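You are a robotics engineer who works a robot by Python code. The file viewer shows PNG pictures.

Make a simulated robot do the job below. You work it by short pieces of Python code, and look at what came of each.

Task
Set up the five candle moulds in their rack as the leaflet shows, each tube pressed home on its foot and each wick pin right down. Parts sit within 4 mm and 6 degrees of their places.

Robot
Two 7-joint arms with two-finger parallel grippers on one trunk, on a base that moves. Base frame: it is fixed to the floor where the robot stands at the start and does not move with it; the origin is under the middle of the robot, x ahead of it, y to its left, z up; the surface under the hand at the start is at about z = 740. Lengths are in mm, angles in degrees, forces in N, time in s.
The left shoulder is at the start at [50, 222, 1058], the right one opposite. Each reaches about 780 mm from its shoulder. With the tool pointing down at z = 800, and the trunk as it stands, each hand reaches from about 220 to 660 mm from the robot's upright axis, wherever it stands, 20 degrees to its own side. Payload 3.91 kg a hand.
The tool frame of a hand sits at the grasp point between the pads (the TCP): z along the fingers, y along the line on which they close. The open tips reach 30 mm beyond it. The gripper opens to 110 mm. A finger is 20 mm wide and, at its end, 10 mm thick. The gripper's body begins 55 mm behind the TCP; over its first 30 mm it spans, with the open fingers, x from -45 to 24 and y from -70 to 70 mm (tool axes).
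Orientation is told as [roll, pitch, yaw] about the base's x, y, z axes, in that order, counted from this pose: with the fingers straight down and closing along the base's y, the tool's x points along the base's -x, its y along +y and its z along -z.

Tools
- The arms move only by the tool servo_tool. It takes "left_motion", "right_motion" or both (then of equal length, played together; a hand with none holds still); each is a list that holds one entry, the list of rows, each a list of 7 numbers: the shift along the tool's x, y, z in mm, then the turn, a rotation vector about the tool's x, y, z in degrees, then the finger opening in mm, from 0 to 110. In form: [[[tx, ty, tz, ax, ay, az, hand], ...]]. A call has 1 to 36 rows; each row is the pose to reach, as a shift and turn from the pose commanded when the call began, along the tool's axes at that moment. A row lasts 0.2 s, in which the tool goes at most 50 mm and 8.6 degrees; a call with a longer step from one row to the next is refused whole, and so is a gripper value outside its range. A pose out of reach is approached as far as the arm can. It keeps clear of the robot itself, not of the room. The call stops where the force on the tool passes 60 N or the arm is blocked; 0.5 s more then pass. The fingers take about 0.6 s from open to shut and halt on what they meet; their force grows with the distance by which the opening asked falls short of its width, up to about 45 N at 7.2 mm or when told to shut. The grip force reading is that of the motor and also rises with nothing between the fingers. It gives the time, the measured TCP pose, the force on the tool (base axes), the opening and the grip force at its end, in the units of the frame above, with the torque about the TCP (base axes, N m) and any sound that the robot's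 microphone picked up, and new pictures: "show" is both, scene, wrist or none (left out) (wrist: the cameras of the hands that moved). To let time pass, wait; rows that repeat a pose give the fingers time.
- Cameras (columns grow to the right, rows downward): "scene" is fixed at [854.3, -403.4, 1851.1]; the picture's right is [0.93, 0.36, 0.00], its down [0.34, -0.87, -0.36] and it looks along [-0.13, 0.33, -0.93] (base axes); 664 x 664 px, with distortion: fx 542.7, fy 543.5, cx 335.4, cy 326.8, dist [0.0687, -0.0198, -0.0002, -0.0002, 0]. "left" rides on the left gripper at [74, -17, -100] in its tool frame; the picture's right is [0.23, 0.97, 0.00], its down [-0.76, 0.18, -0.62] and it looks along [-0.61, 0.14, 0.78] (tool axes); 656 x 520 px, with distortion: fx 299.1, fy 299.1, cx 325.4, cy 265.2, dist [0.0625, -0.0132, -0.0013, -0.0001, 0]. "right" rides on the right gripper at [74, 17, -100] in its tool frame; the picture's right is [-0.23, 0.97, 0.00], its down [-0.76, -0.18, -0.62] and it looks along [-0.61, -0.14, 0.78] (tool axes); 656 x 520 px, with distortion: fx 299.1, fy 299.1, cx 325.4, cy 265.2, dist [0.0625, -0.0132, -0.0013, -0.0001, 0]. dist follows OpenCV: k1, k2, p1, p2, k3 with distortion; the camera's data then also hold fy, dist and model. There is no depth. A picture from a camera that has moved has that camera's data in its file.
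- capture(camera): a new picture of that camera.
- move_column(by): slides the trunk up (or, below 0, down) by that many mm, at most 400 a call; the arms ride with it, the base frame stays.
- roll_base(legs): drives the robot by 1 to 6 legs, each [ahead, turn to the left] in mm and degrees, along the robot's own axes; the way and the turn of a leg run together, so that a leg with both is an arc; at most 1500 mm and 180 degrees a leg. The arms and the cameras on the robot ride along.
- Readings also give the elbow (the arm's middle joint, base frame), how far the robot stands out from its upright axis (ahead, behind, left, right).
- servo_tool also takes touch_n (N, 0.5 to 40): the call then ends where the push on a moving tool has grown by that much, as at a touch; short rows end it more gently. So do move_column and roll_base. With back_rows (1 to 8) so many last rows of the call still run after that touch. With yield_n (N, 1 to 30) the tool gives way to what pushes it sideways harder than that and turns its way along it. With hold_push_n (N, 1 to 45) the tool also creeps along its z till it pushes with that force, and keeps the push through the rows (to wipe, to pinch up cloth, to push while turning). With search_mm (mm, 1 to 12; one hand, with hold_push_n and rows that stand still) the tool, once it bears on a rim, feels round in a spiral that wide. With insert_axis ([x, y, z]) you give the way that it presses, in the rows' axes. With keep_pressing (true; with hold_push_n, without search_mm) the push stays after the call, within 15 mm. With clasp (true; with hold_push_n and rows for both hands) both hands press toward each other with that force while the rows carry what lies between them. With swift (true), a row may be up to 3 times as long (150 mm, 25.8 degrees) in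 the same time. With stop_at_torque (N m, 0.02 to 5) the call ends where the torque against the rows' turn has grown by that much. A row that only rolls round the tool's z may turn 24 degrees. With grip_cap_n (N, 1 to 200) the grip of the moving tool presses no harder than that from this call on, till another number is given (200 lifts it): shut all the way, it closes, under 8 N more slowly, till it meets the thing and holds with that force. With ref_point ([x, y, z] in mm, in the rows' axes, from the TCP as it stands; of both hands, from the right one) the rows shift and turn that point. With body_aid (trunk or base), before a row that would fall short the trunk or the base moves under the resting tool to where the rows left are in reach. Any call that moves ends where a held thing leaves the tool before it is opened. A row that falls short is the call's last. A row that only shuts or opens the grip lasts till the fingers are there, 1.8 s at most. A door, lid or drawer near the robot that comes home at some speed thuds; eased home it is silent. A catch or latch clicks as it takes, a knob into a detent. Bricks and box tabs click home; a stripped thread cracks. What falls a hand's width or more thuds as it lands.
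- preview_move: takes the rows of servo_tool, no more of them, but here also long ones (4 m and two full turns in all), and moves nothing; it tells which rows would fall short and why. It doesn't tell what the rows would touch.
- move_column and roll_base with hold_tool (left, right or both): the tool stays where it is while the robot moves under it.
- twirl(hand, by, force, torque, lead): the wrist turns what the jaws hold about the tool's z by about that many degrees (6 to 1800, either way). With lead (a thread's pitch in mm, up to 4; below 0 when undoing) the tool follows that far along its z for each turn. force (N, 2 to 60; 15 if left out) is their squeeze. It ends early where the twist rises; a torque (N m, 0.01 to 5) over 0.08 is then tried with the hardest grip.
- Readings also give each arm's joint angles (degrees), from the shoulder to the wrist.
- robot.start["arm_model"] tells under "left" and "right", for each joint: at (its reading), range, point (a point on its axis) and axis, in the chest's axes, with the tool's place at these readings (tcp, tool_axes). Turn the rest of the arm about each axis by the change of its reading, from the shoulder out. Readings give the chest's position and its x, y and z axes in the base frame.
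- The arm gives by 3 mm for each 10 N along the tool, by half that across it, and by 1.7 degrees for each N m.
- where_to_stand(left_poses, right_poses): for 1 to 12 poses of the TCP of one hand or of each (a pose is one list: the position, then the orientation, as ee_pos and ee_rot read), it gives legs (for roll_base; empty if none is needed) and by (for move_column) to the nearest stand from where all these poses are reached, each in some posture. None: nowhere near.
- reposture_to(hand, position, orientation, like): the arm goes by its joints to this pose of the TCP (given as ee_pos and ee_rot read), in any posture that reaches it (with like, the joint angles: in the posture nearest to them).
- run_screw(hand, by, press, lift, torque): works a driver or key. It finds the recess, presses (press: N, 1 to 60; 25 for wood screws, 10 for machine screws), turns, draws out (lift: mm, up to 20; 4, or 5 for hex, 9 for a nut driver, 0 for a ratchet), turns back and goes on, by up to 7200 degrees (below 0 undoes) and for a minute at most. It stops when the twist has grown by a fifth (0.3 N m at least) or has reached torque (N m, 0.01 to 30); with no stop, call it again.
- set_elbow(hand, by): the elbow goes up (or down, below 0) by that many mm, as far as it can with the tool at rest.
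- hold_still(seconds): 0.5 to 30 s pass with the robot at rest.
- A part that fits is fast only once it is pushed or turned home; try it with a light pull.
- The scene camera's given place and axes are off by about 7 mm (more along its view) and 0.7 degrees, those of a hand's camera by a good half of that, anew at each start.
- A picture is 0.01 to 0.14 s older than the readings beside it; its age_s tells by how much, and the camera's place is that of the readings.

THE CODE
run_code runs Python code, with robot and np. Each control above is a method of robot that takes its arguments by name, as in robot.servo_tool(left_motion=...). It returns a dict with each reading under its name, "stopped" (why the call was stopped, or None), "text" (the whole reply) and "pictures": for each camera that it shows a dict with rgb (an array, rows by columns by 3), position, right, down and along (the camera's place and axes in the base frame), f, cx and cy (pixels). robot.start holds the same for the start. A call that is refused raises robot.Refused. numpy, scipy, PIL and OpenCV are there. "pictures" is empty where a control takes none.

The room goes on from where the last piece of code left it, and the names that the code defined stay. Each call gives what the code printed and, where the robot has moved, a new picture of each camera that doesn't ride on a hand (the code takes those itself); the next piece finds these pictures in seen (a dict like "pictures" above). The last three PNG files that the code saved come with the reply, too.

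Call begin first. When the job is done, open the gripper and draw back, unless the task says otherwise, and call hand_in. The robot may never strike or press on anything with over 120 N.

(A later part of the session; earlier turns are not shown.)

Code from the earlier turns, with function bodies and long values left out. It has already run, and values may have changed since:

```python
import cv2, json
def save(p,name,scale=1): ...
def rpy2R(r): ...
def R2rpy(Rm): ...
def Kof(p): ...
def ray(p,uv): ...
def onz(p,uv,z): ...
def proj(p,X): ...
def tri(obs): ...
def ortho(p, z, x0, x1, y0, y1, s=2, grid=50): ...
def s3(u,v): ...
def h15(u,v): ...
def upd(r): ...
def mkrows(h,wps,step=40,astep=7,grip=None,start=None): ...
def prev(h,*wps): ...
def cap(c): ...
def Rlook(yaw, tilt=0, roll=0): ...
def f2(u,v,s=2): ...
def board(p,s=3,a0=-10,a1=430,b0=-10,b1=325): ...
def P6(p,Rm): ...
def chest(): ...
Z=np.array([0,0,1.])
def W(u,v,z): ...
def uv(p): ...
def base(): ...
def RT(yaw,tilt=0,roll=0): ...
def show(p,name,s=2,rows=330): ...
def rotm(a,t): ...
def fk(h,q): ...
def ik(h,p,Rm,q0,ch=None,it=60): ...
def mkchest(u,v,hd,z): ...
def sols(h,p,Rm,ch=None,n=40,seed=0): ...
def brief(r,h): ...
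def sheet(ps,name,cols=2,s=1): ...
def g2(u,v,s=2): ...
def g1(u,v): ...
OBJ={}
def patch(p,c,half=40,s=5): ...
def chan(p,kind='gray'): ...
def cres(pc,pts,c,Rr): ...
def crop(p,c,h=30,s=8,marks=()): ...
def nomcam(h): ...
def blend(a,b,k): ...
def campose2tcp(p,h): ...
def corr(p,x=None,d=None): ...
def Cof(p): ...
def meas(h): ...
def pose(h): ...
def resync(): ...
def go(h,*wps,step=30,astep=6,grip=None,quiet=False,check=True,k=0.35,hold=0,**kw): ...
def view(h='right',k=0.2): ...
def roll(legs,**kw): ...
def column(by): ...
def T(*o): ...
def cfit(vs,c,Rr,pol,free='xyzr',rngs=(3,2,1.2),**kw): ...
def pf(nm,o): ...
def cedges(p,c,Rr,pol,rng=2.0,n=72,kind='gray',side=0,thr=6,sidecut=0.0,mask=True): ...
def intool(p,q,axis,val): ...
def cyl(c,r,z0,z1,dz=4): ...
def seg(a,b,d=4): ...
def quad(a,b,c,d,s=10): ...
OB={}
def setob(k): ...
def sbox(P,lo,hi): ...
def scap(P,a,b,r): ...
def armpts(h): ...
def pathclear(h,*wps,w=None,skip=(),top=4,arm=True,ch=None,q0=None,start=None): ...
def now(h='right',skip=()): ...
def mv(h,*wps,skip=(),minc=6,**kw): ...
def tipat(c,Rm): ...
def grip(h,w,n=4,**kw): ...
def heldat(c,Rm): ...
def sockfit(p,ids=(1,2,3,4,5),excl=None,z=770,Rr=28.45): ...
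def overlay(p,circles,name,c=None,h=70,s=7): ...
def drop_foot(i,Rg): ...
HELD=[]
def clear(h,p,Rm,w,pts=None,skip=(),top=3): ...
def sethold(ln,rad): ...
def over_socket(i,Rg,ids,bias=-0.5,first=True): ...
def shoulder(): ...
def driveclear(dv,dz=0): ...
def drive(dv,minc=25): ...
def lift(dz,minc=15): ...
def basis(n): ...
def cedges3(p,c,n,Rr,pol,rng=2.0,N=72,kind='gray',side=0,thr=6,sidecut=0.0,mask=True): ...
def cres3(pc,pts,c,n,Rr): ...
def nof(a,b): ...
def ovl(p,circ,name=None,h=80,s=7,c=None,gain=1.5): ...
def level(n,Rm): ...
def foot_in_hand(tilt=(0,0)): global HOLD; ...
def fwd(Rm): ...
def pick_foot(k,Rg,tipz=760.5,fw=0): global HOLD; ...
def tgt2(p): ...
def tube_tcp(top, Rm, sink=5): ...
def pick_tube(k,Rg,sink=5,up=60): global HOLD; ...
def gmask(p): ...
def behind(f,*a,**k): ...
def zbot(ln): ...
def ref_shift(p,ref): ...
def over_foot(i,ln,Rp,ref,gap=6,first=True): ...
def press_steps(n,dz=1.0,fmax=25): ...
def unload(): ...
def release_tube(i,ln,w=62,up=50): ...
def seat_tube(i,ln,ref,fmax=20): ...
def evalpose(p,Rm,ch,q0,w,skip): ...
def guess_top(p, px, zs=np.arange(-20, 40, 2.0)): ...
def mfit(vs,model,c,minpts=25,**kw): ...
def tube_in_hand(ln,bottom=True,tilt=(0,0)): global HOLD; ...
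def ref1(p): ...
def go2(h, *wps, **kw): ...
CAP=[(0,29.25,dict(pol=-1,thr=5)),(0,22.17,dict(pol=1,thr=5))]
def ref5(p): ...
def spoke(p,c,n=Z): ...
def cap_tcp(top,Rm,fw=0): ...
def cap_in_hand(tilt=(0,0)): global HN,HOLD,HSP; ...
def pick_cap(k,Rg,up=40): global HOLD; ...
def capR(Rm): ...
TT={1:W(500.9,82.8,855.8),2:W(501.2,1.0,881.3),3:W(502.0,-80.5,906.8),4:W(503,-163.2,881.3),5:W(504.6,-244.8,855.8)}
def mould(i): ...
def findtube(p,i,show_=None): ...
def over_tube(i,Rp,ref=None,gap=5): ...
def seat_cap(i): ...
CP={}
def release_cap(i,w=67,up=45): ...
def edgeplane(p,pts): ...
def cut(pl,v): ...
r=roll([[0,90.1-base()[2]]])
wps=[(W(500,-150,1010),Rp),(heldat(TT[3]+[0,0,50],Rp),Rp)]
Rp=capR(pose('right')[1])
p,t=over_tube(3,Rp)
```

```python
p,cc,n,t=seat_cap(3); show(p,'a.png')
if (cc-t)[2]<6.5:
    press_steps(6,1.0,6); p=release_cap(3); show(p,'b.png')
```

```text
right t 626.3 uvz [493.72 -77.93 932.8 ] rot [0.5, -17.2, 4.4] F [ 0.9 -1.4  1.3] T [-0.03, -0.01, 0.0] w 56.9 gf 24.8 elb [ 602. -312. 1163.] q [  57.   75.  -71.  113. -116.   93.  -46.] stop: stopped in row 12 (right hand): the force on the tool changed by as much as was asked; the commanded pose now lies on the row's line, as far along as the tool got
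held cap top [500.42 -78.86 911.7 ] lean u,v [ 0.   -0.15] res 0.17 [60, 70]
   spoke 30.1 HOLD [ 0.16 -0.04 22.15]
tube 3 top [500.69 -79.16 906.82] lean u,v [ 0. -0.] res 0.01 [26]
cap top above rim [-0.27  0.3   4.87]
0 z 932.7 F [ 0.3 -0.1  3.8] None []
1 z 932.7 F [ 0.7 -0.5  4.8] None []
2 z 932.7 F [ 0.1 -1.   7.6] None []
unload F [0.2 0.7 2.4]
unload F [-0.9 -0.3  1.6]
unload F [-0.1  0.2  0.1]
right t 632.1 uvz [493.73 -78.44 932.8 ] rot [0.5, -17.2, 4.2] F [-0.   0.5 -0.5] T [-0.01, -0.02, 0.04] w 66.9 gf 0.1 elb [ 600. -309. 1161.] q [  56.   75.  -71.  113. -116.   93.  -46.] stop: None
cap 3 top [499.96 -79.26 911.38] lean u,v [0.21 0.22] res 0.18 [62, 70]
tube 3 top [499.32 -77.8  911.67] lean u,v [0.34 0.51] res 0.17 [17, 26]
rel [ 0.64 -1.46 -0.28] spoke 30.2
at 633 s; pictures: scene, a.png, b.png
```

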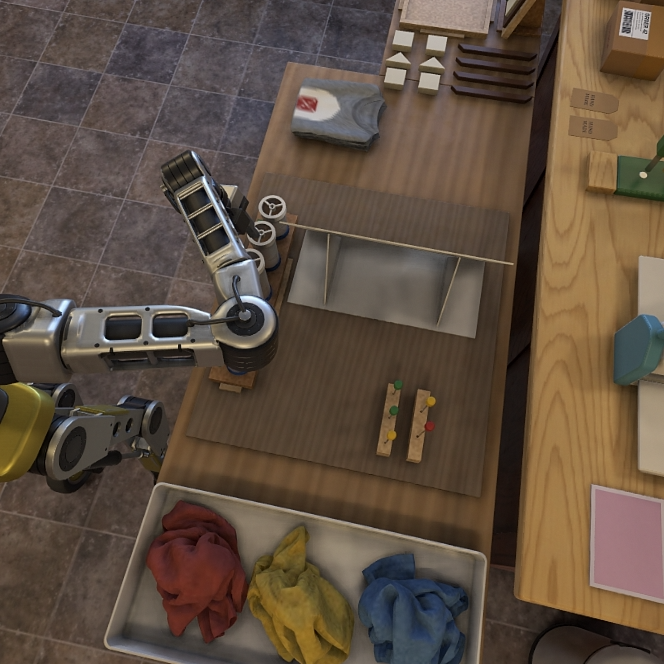

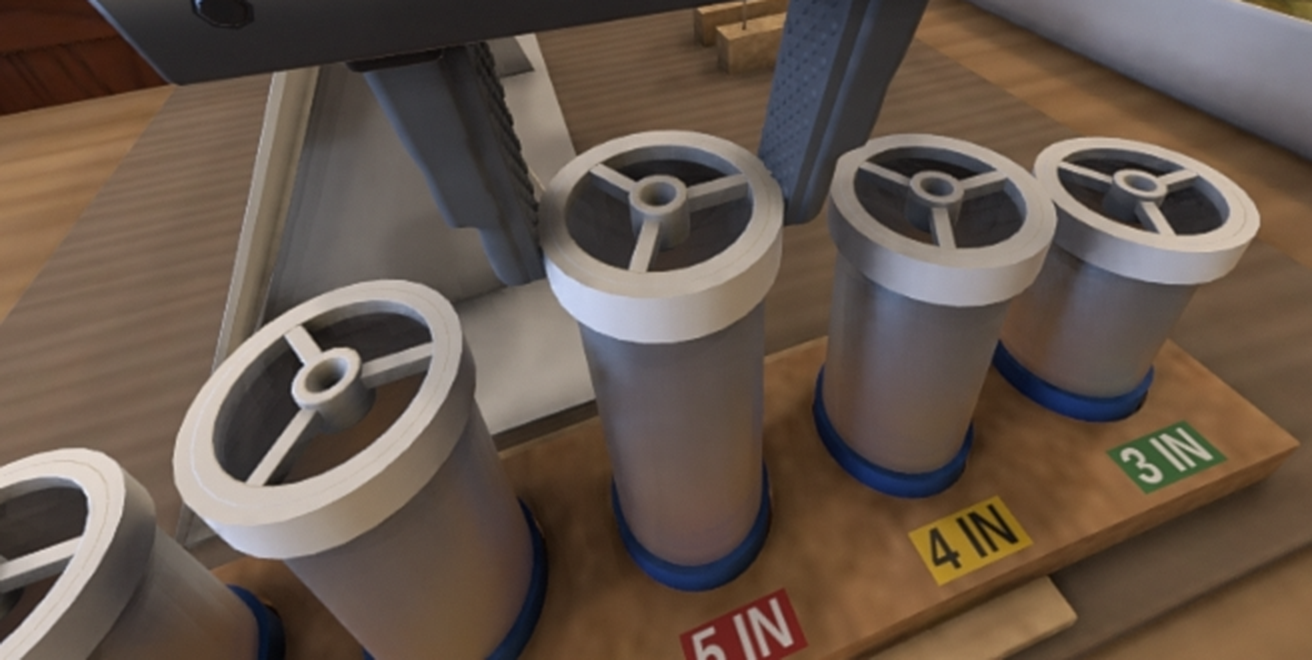

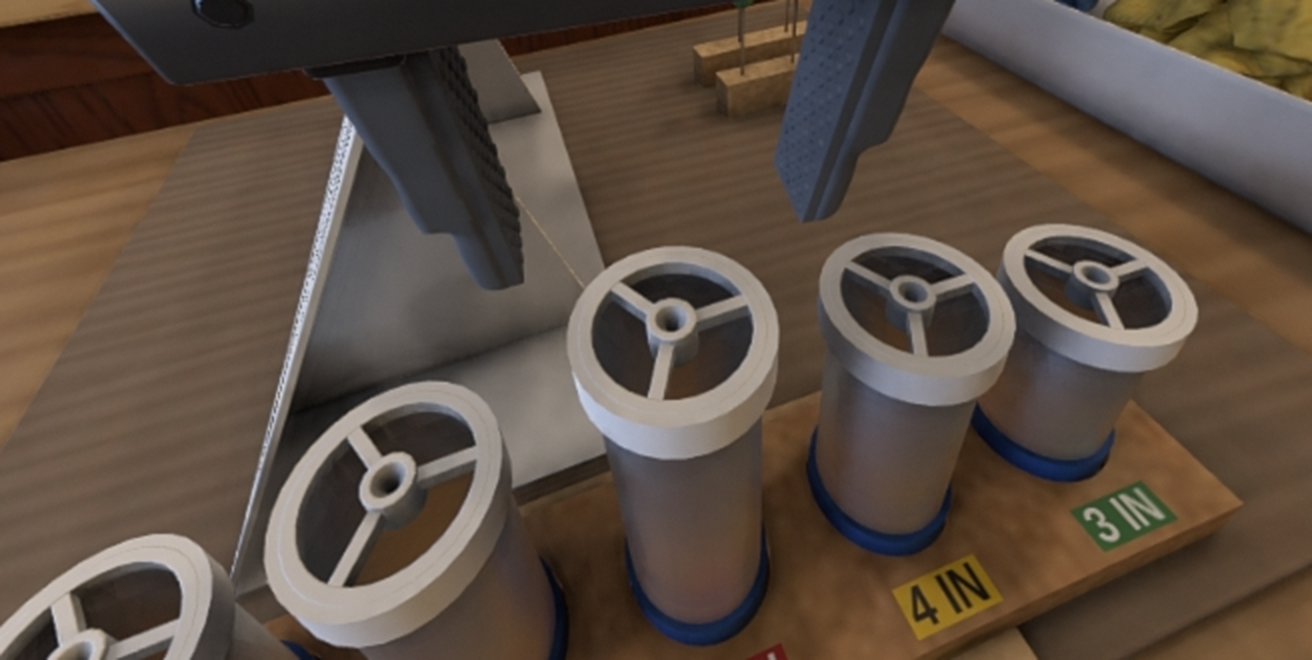

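```python
Rg=RT(0,15)
kn=OBJ['Pg1']
wps=[(W(492,-110,1010),pose('right')[1]),(W(520,-230,1020),Rg),(tipat(kn+W(-40,0,110),Rg),Rg)]
go2('right',*wps,grip=32,quiet=True)
pa=view(); show(pa,'a.png')
mv('right',(tipat(kn+[0,0,35],Rg),Rg),step=15,touch_n=5)
pb=view(); show(pb,'b.png'); now()
```

```text
clear [(42, 'Ws3', 'tip', '1/31'), (47, 'Ts3', 'tip', '1/31'), (56, 'board', 'bump', '1/31'), (57, 'board', 'finger', '1/31')]  ('elb', array([ 596., -490., 1262.]))
clear [(25, 'Pg1', 'tip', '6/6'), (28, 'Pg2', 'tip', '6/6'), (43, 'Py2', 'tip', '6/6'), (52, 'Pg1', 'finger', '6/6')]  ('elb', array([ 610., -447., 1238.]))
right t 641.0 uvz [ 823.68 -250.37  923.  ] rot [-0.1, -15.3, 9.6] F [-0.5  0.3 -0.4] T [-0.03, -0.03, 0.0] w 31.6 gf 0.1 elb [ 609. -446. 1239.] q [  63.  105.  -97.   74.  -89.   53. -117.] stop: None
now [(25, 'Pg1', 'tip'), (29, 'Pg2', 'tip'), (43, 'Py2', 'tip'), (52, 'Pg1', 'finger')]
at 641 s; pictures: scene, a.png, b.png
```

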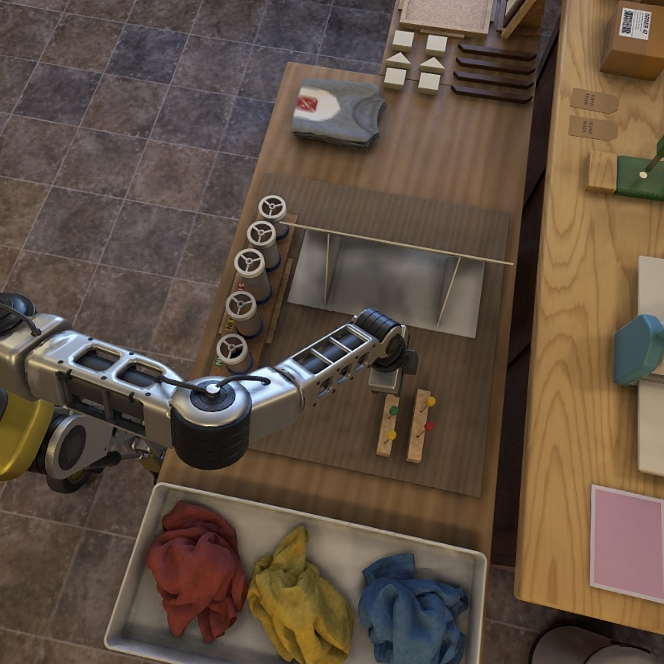

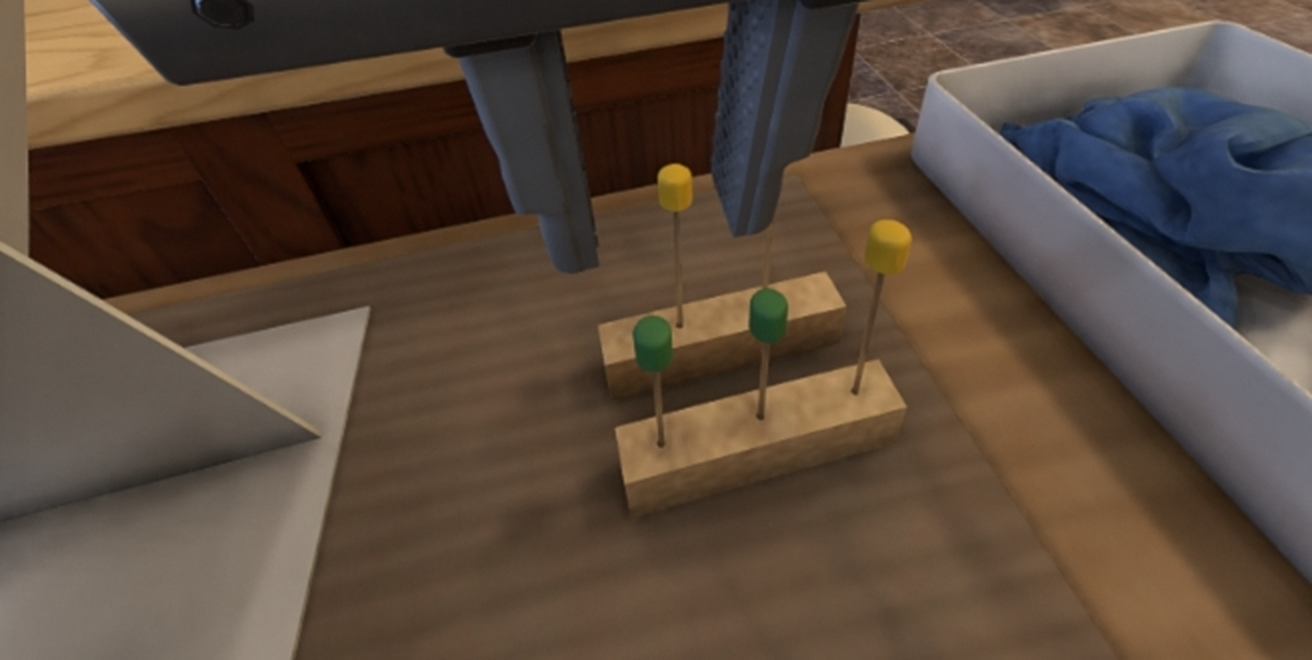

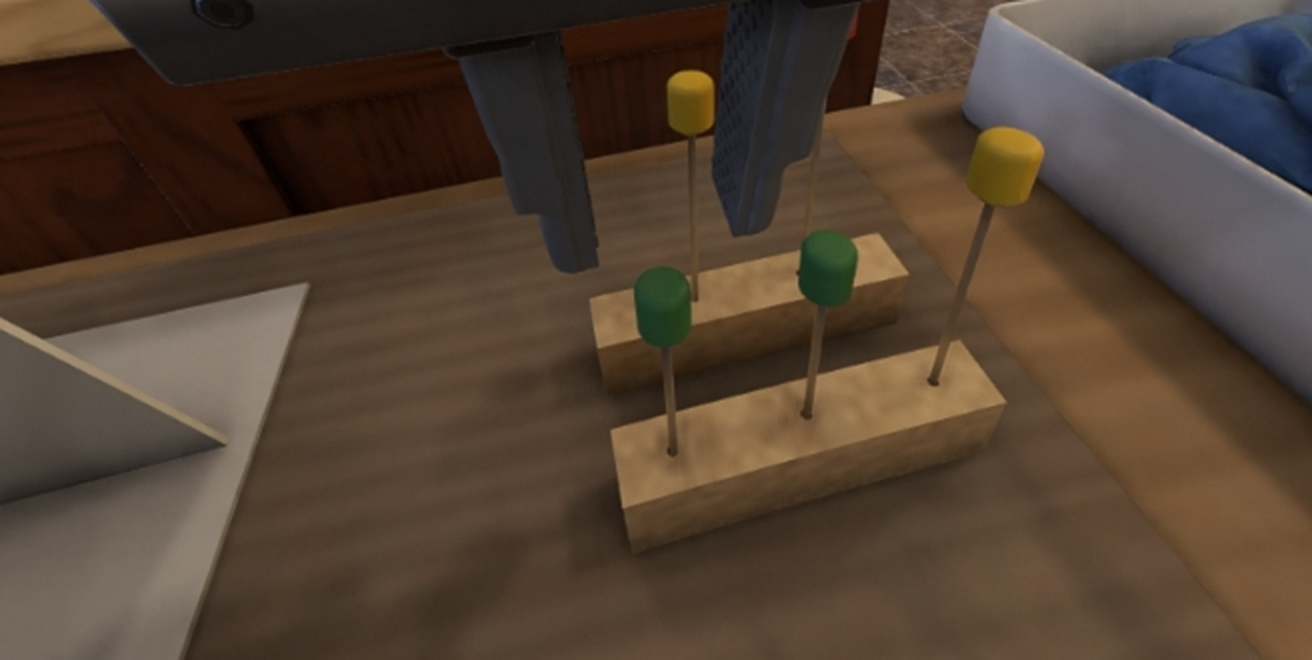

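```python
from scipy.optimize import least_squares
mv('right',(tipat(kn+W(0,60,45),Rg),Rg),step=15,touch_n=5,quiet=True)
pc_=view(); show(pc_,'a.png')
def kchan(p,col):
    a=np.asarray(p['rgb']).astype(float); r,g,b=a[...,0],a[...,1],a[...,2]; s=r+g+b+15
    return {'g':(g-r)/s,'y':(r+g-2*b)/s,'r':(r-g)/s}[col]
KTH={'g':0.09,'y':0.56,'r':0.33}
def kcontour(p,col,c):
    pc=corr(p); q=proj(pc,c)[0]; h=int(299*20/np.linalg.norm(c-pc['position'])*1.3); q=np.round(q).astype(int); s=4
    ch=np.pad(kchan(p,col),h)[q[1]:q[1]+2*h,q[0]:q[0]+2*h]; ch=cv2.resize(cv2.GaussianBlur(ch,(0,0),0.6),None,fx=s,fy=s,interpolation=cv2.INTER_CUBIC)
    m=cv2.morphologyEx((ch>KTH[col]).astype(np.uint8),cv2.MORPH_OPEN,np.ones((13,13),np.uint8))
    cs,_=cv2.findContours(m,cv2.RETR_EXTERNAL,cv2.CHAIN_APPROX_NONE)
    cs=[k for k in cs if cv2.contourArea(k)>400]
    k=max(cs,key=lambda k:cv2.pointPolygonTest(k,(h*s,h*s),True))
    return (k[:,0]+.5)/s-.5+q-h
def kmodel(c,n,Rr,H,f=2.5):
    a,b,n=basis(n); th=np.linspace(0,2*np.pi,36,endpoint=False); e=np.cos(th)[:,None]*a+np.sin(th)[:,None]*b; o=[]
    for ph in np.radians([0,30,60,90]):
        for s in (1,-1): o.append(c+e*(Rr-f+f*np.cos(ph))+n*s*(H/2-f+f*np.sin(ph)))
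    return np.vstack(o)
DIRS=np.c_[np.cos(np.radians(np.arange(0,360,15))),np.sin(np.radians(np.arange(0,360,15)))]
KN=[8.0,19.0,2.5]
def kfit(ps,k,c=None,n=Z,free=False,sig=(10,10,3),name=True):
    c=OBJ[k] if c is None else c; col=k[1]
    sup=[(kcontour(p,col,c)@DIRS.T).max(0) for p in ps]; pcs=[corr(p) for p in ps]
    def res(x):
        d=x[3:] if free else KN; M=kmodel(c+W(*x[:3]),n,*d)
        return np.r_[np.concatenate([(proj(pc,M)@DIRS.T).max(0)-s for pc,s in zip(pcs,sup)])/0.7,x[:3]/np.array(sig)]
    o=least_squares(res,np.r_[0,0,0,KN] if free else np.zeros(3),loss='soft_l1'); cc=c+W(*o.x[:3])
    if name: print(k,uv(cc),o.x[3:],'res',round(float(np.std(o.fun[:-3])*.7),2))
    return cc
for k in ('Pg1','Pg2','Py1','Py2'):
    try: kfit([pa,pb,pc_],k,free=True); kfit([pb],k,sig=(10,10,.3))
    except Exception as e: print(k,e)
print(uv(tri([(corr(pa),g2(661,443)),(corr(pb),g2(672,453))])[0]),uv(onz(corr(pb),g2(672,453),783)))
```

```text
clear [(25, 'Pg1', 'tip', '1/5'), (38, 'Pg2', 'tip', '1/5'), (44, 'Py2', 'tip', '1/5'), (52, 'Pg1', 'finger', '1/5')]  ('elb', array([ 614., -406., 1220.]))
Pg1 [ 831.37 -249.28  858.02] [ 6.92 16.55  0.73] res 0.54
Pg1 [ 835.09 -249.8   853.7 ] [] res 0.29
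Pg2 [ 831.84 -298.87  857.81] [ 6.98 16.    0.9 ] res 0.61
Pg2 [ 835.58 -300.85  853.77] [] res 0.33
Py1 [ 834.37 -350.37  881.7 ] [ 7.19 16.88  2.13] res 0.72
Py1 [ 840.42 -356.26  875.79] [] res 0.33
Py2 [ 893.01 -276.33  883.24] [ 7.76 23.32  3.76] res 1.16
Py2 [ 892.3  -275.7   882.82] [] res 1.4
[ 841.37 -248.98  756.41] [ 828.56 -247.23  783.  ]
at 644 s; pictures: scene, a.png
```

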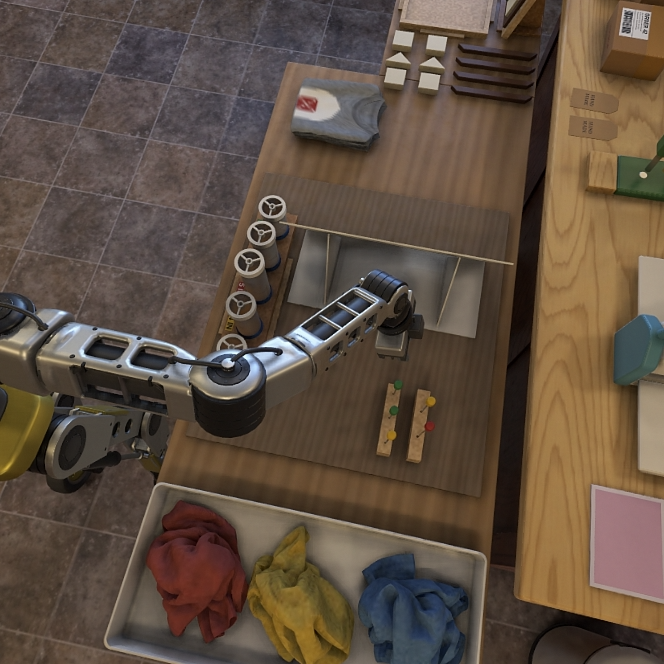

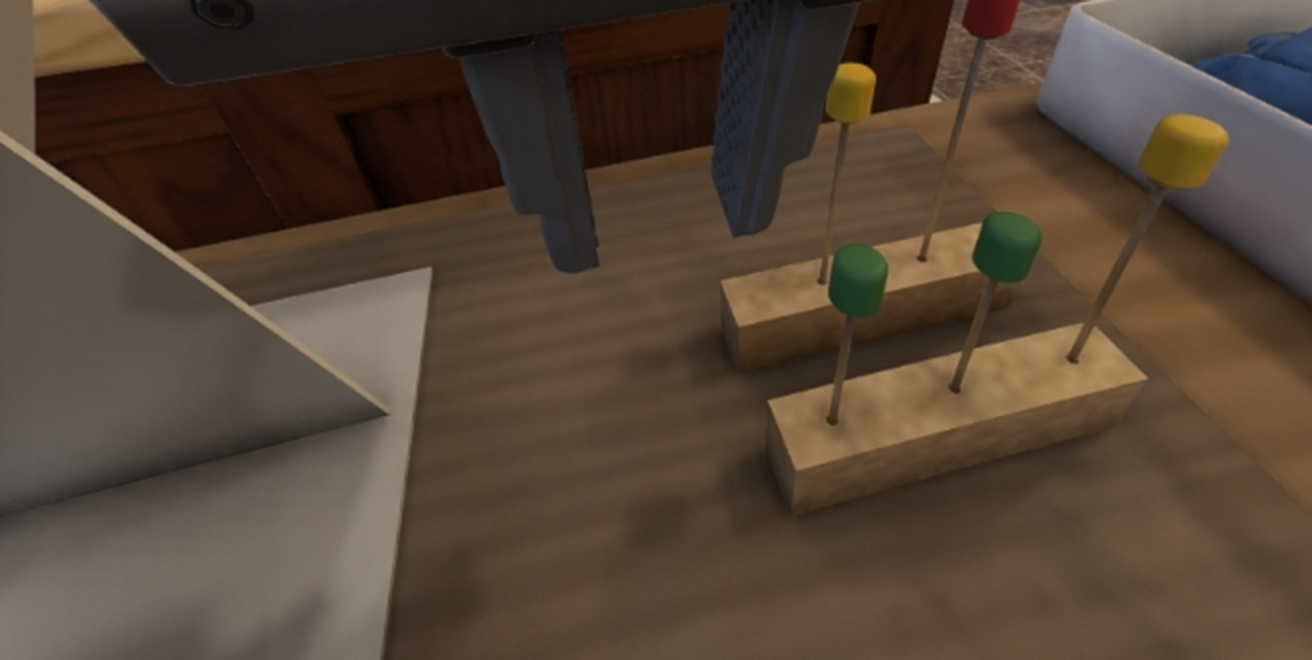

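```python
KN=[7.05,17.3,1.8]
HO={}
for k,(qb,qc) in {'Pg1':((672,453),(832,422)),'Pg2':((806,415),(955,389)),'Py1':((934,381),(1073,360))}.items():
    X_,e=tri([(corr(pb),g2(*qb)),(corr(pc_),g2(*qc))]); print(k,uv(X_),e,uv(onz(corr(pb),g2(*qb),783)),uv(onz(corr(pc_),g2(*qc),783)))
    HO[k]=onz(corr(pb),g2(*qb),783)
    OBJ[k]=kfit([pa,pb,pc_],k)
def pin_tcp(k,Rm,c=None):
    c=np.array(OBJ[k] if c is None else c); 
    d=(HO[k]-c)@Rm[:,1]*Rm[:,1] if k in HO else 0
    return tipat(c+d+[0,0,-4.0],Rm)+1.0*fwd(Rm)
k='Pg1'
mv('right',(pin_tcp(k,Rg)+[0,0,35],Rg),(pin_tcp(k,Rg)+[0,0,20],Rg),step=12,touch_n=4,skip=(k,),quiet=True)
p=view(); c=kfit([p],k,sig=(10,10,.05)); show(p,'a.png')
```

```text
Pg1 [ 827.86 -247.14  784.27] [array([-0. , -0.1]), array([0. , 0.1])] [ 828.56 -247.23  783.  ] [ 828.35 -247.54  783.  ]
Pg1 [ 831.26 -249.24  858.15] [] res 0.55
Pg2 [ 828.27 -296.47  785.07] [array([-0.1, -0.2]), array([0.1, 0.2])] [ 829.42 -297.1   783.  ] [ 829.07 -297.56  783.  ]
Pg2 [ 831.95 -298.94  857.68] [] res 0.61
Py1 [ 829.84 -347.64  782.66] [array([-0.2, -0.6]), array([0.2, 0.5])] [ 830.1  -347.59  783.  ] [ 829.27 -347.22  783.  ]
Py1 [ 834.51 -350.55  881.52] [] res 0.75
clear [(19, 'Pg2', 'tip', '5/5'), (36, 'Pg2', 'finger', '5/5'), (42, 'Py2', 'tip', '5/5'), (48, 'Py2', 'finger', '5/5')]  ('elb', array([ 611., -434., 1234.]))
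Pg1 [ 830.92 -249.56  858.15] [] res 0.19
at 647 s; pictures: scene, a.png
```

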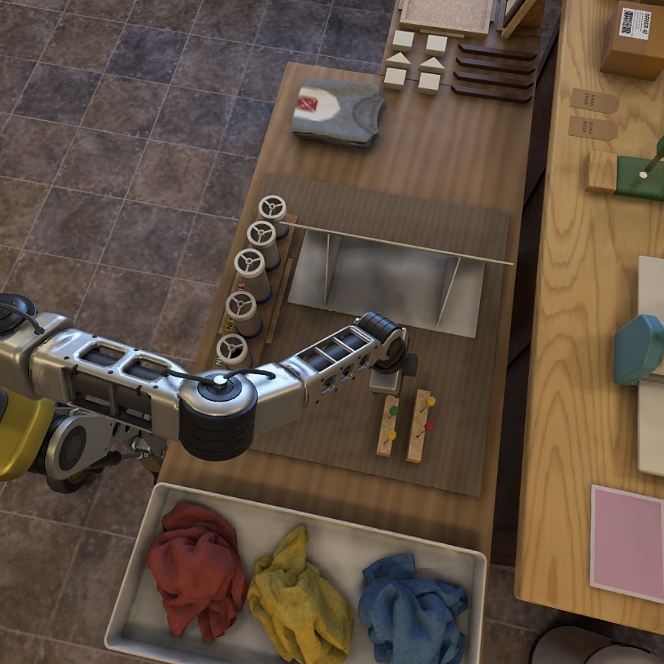

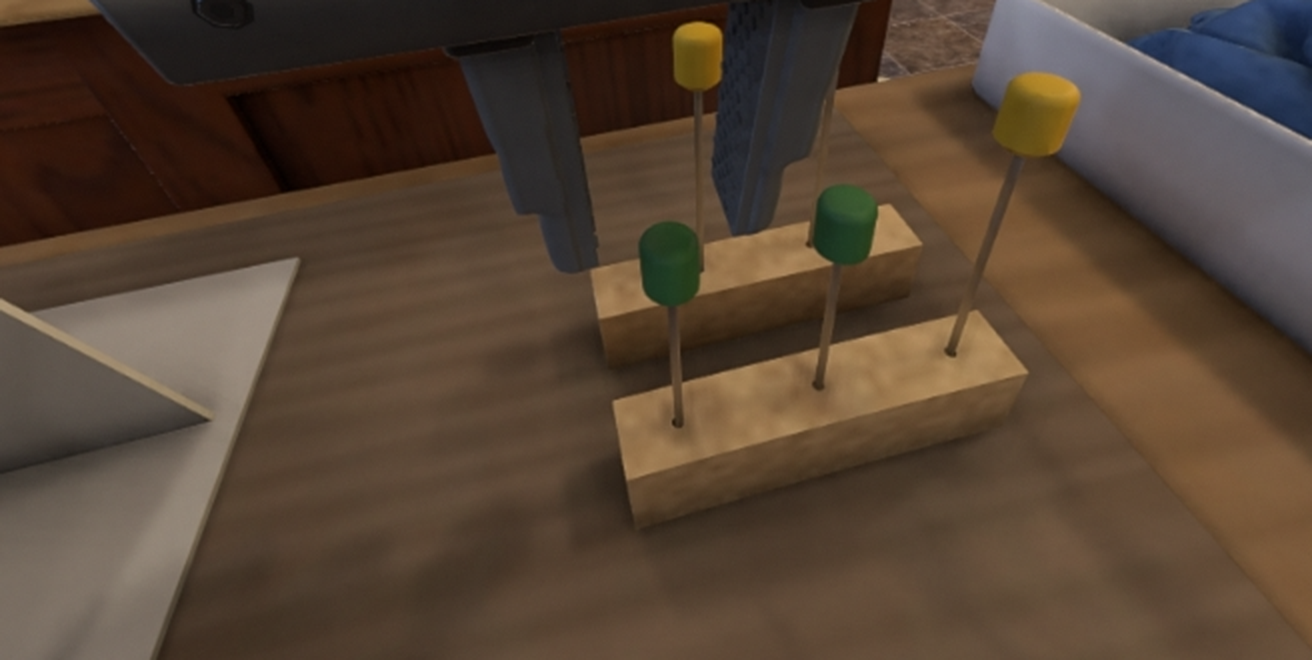

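```python
HO[k]=onz(corr(p),g2(677.5,424),783.5); print(uv(HO[k])); OBJ[k]=c
mv('right',(pin_tcp(k,Rg),Rg),step=5,touch_n=4,skip=(k,))
p=view(); c=kfit([p],k,sig=(10,10,.05)); show(p,'a.png'); print('knob in tool',p['R'].T@(c-p['tcp']), 'hole',p['R'].T@(HO[k]-p['tcp']))
r=grip('right',0,grip_cap_n=8,n=2)
r=grip('right',0,grip_cap_n=25,n=2)
p=view(); c=kfit([p],k,sig=(10,10,.05)); show(p,'b.png'); print('knob in tool',p['R'].T@(c-p['tcp']))
```

```text
[ 828.24 -247.45  783.5 ]
clear [(18, 'Pg2', 'tip', '1/2'), (19, 'Pg2', 'finger', '2/2'), (42, 'Py2', 'tip', '1/2'), (46, 'Py2', 'finger', '1/2')]  ('elb', array([ 614., -427., 1225.]))
right t 648.8 uvz [ 824.41 -246.64  882.5 ] rot [0.0, -14.9, 9.6] F [ 0.3 -0.5 -0.5] T [0.02, 0.01, 0.02] w 31.6 gf 0.1 elb [ 615. -423. 1226.] q [  61.  100. -102.   70.  -85.   47. -117.] stop: None
Pg1 [ 831.03 -250.28  858.15] [] res 0.2
knob in tool [-0.19 -2.98 25.42] hole [21.76 -0.14 96.83]
right t 650.5 uvz [ 824.5  -246.76  882.4 ] rot [0.0, -14.9, 9.5] F [-0.9 -0.3 -0.4] T [0.01, 0.03, 0.01] w 14.8 gf 10.2 elb [ 615. -423. 1226.] q [  61.  100. -102.   70.  -84.   47. -117.] stop: None
right t 651.1 uvz [ 824.5  -246.76  882.3 ] rot [0.0, -14.9, 9.5] F [ 1.  -0.4 -0.1] T [-0.03, 0.02, -0.01] w 14.6 gf 26.7 elb [ 615. -423. 1226.] q [  61.  100. -102.   70.  -84.   47. -117.] stop: None
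Pg1 [ 830.99 -247.58  858.14] [] res 1.62
knob in tool [-0.23 -0.72 25.26]
at 651 s; pictures: scene, a.png, b.png
```

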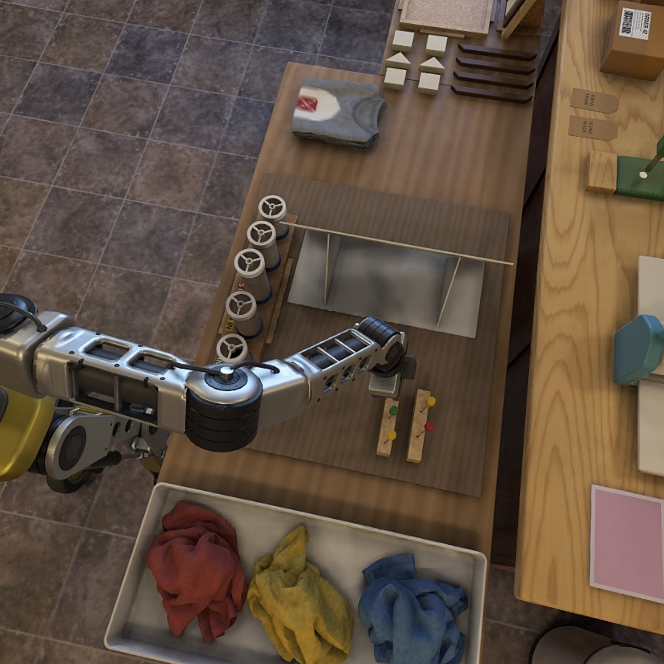

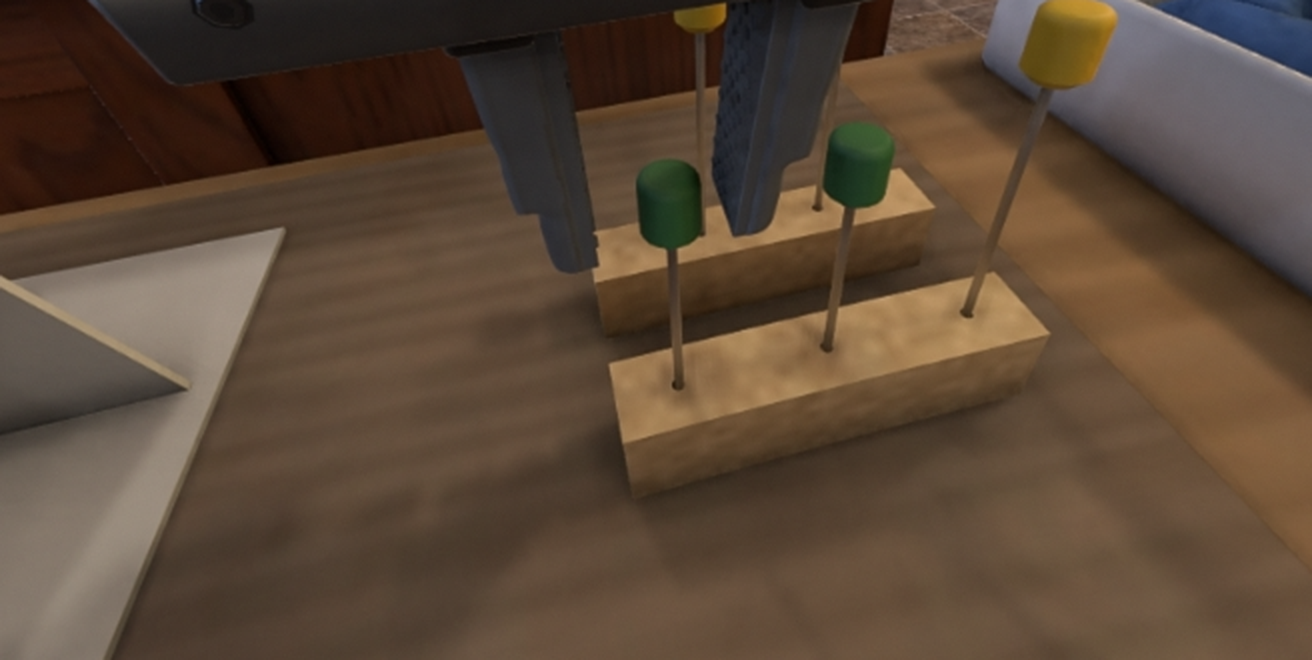

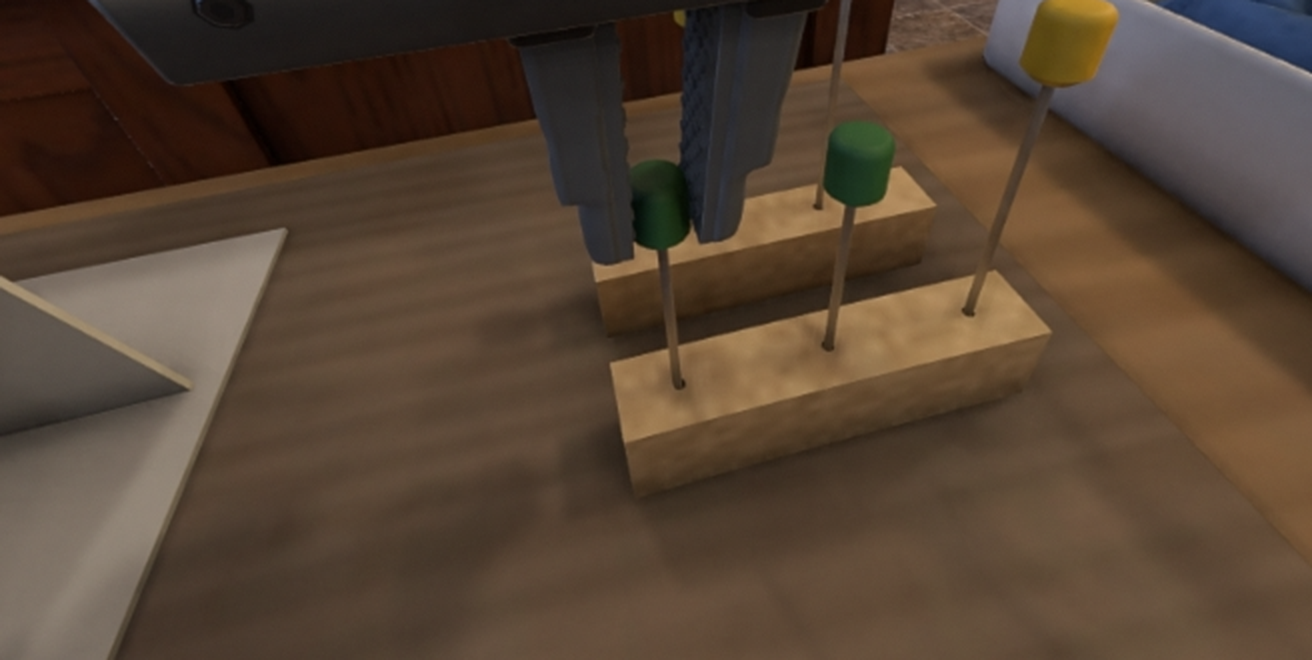

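```python
HOLD=np.array([-0.23,0,25.3]); ax=(pose('right')[0]+pose('right')[1]@HOLD)-HO[k]; ax/=np.linalg.norm(ax); print(uv(ax))
HN=pose('right')[1].T@ax; OB.pop(k)
p0,R0_=pose('right'); ims=[]; pv=[]
for d in (12,24,30,36,44):
    r=go('right',(p0+ax*d,R0_),step=3,touch_n=5)
    p=view(); pv.append(p); ims.append(ovl(p,[(HO[k],Z,2.2,(255,0,0))],h=30,s=6,gain=1.3))
    if r['stopped']: break
save(np.hstack(ims),'a.png'); show(p,'b.png')
```

```text
[0.04 0.01 1.  ]
right t 652.5 uvz [ 823.65 -247.53  895.  ] rot [-0.1, -14.9, 9.6] F [ 0.5 -1.5  0.4] T [-0.02, -0.01, -0.03] w 14.6 gf 25.9 elb [ 611. -436. 1230.] q [  61.  102. -100.   71.  -86.   49. -117.] stop: None
right t 653.8 uvz [ 825.88 -246.99  906.4 ] rot [0.1, -15.0, 9.6] F [-0.8  0.   0.4] T [-0.1, -0.02, 0.03] w 14.6 gf 26.0 elb [ 613. -437. 1232.] q [  62.  103.  -98.   72.  -86.   51. -118.] stop: None
right t 654.7 uvz [ 825.84 -247.79  912.9 ] rot [0.0, -15.0, 9.6] F [ 0.1 -0.2  0.5] T [-0.1, -0.01, -0.03] w 14.6 gf 23.3 elb [ 612. -437. 1236.] q [  62.  103.  -97.   72.  -87.   52. -118.] stop: None
right t 655.6 uvz [ 825.2  -246.17  918.4 ] rot [0.2, -14.9, 9.6] F [-0.3 -0.5  0.2] T [0.02, -0.04, 0.0] w 14.6 gf 22.9 elb [ 612. -443. 1238.] q [  62.  104.  -96.   73.  -87.   53. -118.] stop: None
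right t 656.7 uvz [ 824.64 -246.48  926.1 ] rot [0.1, -14.9, 9.7] F [0.  0.2 0.2] T [0.0, -0.02, -0.03] w 14.6 gf 23.2 elb [ 610. -444. 1238.] q [  62.  105.  -94.   74.  -88.   54. -118.] stop: None
at 657 s; pictures: scene, a.png, b.png
```

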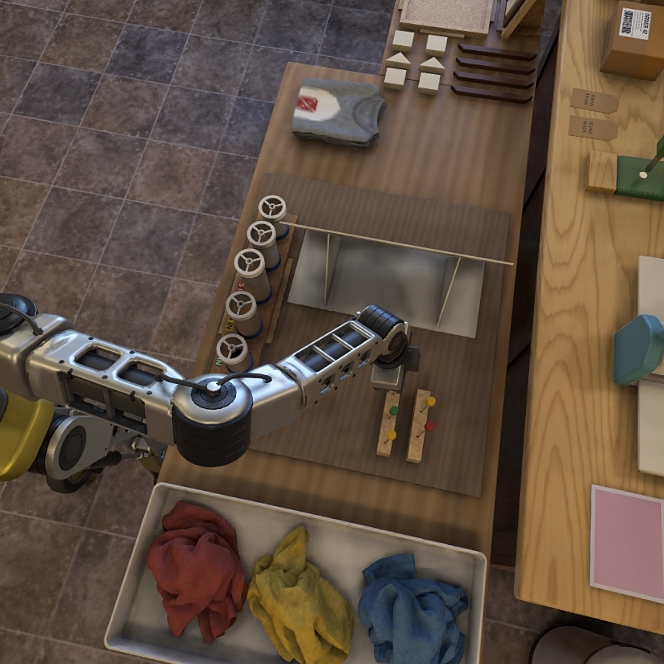

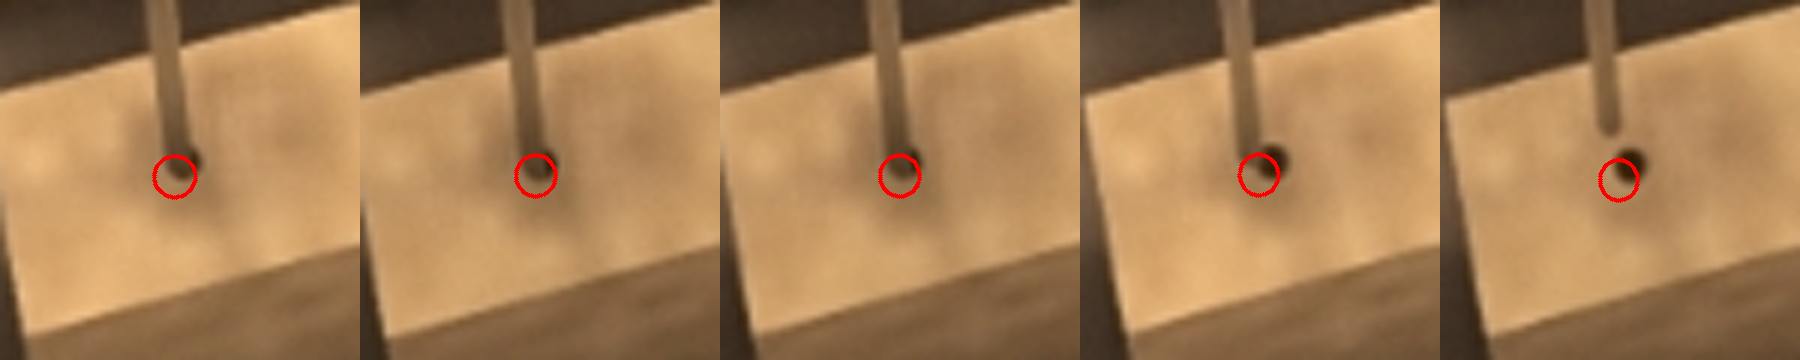

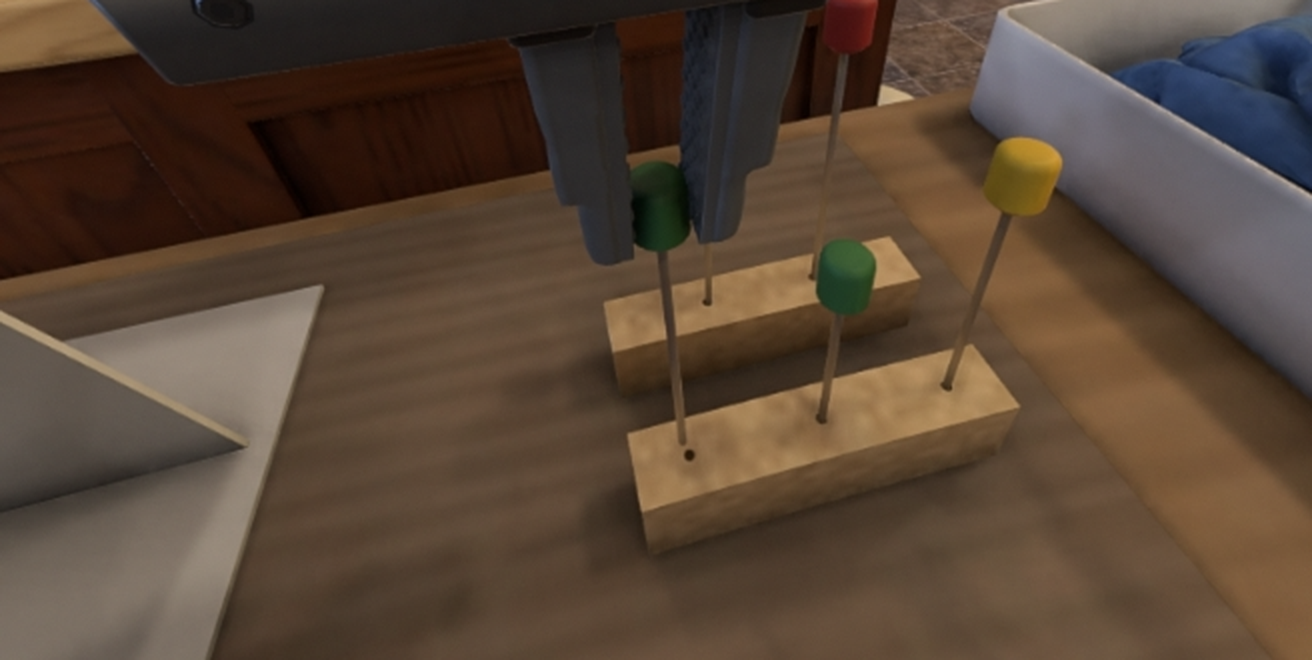

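```python
PL={'g':108.5,'y':133.9,'r':159.3}
def pin_from_px(p,q,col):
    global HN,PTIP
    pc=corr(p); o=p['R'].T@(pc['position']-p['tcp']); d=p['R'].T@ray(pc,q)[0]; Ln=PL[col]-1.2
    b=(o-HOLD)@d; t=-b+np.sqrt(b*b-((o-HOLD)@(o-HOLD)-Ln*Ln)); e=o+t*d
    HN=(HOLD-e)/Ln; PTIP=HOLD-HN*PL[col]
    HELD[:]=[(HOLD+HN*9,-HN,18,7.5),(HOLD.copy(),-HN,PL[col],1.5)]
    print('tip in tool',np.round(PTIP,1),'lean u,v',np.round(np.degrees(uv(p['R']@HN)[:2]),2),'tip',uv(p['tcp']+p['R']@PTIP))
def pinR(Rm): return level(Rm@HN,Rm)
def ptipat(c,Rm): return np.array(c)-Rm@PTIP
pin_from_px(p,g2(682.5,443),'g')
Rp=pinR(Rg); print(uv(Rp[:,2]))
p0=pose('right')[0]
wps=[(p0+[0,0,60],Rg),(W(720,-240,1040),Rp),(W(540,-180,1085),Rp),(W(480,-100,1085),Rp),(W(480,50,1075),Rp),(ptipat(CP[1]+[0,0,40],Rp),Rp)]
pathclear('right',*wps); prev('right',*wps); print(uv(wps[-1][0]))
```

```text
tip in tool [ 31.3  -0.6 129.1] lean u,v [2.03 0.27] tip [ 828.35 -247.05  793.55]
[ 0.29  0.01 -0.96]
clear [(26, 'blk1', 'held', '1/48'), (38, 'Ws3', 'held', '37/48'), (43, 'Pg2', 'held', '4/48'), (43, 'Ts3', 'held', '36/48')]  ('elb', array([ 528., -189., 1172.]))
every row is in reach
[ 491.7    82.93 1033.07]
at 657 s; pictures: scene
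```

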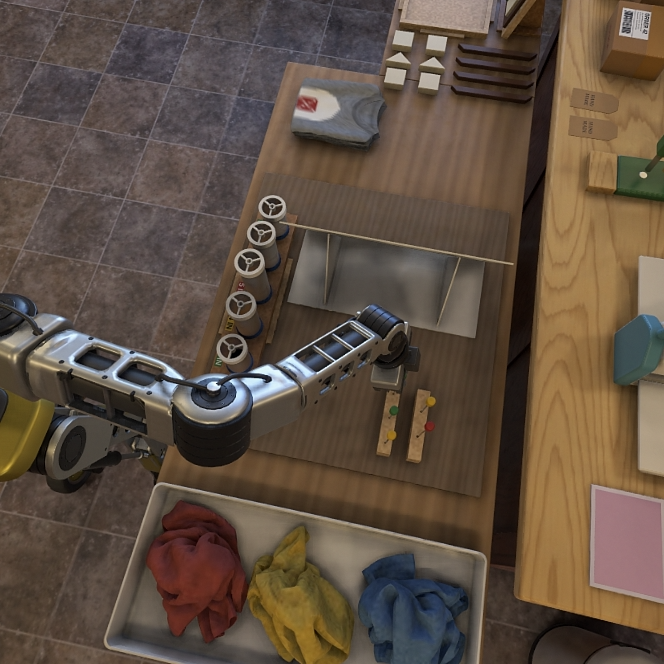

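```python
go2('right',*wps,step=25,quiet=True)
def findcap(p,i): return behind(mfit,[p],CAP,CP[i],sig=(5,5,0.5,.3,.3),name='cap %d'%i,minpts=50)[0]
def tipview(i,name='b.png',h=35,s=10):
    p=view(); cc=findcap(p,i); t=p['tcp']+p['R']@PTIP; print('tip-hub',np.round(uv(t-cc),2),'lean',np.round(np.degrees(uv(p['R']@HN)[:2]),2))
    c=np.round(proj(corr(p),t)[0]).astype(int); p['cc']=c; p['ch']=(h,s)
    a=ovl(p,[(t+p['R']@HN*1.2,Z,0.2,(255,0,0)),(cc,Z,4.7,(0,160,255))],h=h,s=s,c=c,gain=1.3); b=ovl(p,[],h=h,s=s,c=c,gain=1.3)
    save(np.hstack([b,a]),name); return p,cc
def zpx(p,x,y):
    h,s=p['ch']; return p['cc']-h+(np.array([2*h*s-1-x,2*h*s-1-y])+.5)/s-.5
p,cc=tipview(1); show(p,'a.png')
```

```text
clear [(26, 'blk1', 'held', '1/48'), (38, 'Ws3', 'held', '37/48'), (43, 'Pg2', 'held', '4/48'), (43, 'Ts3', 'held', '36/48')]  ('elb', array([ 528., -189., 1172.]))
cap 1 top [499.38  82.89 860.55] lean u,v [0.02 0.01] res 0.13 [60, 68]
tip-hub [ 0.24  0.66 40.38] lean [ 0.01 -0.05]
at 663 s; pictures: scene, b.png, a.png
```

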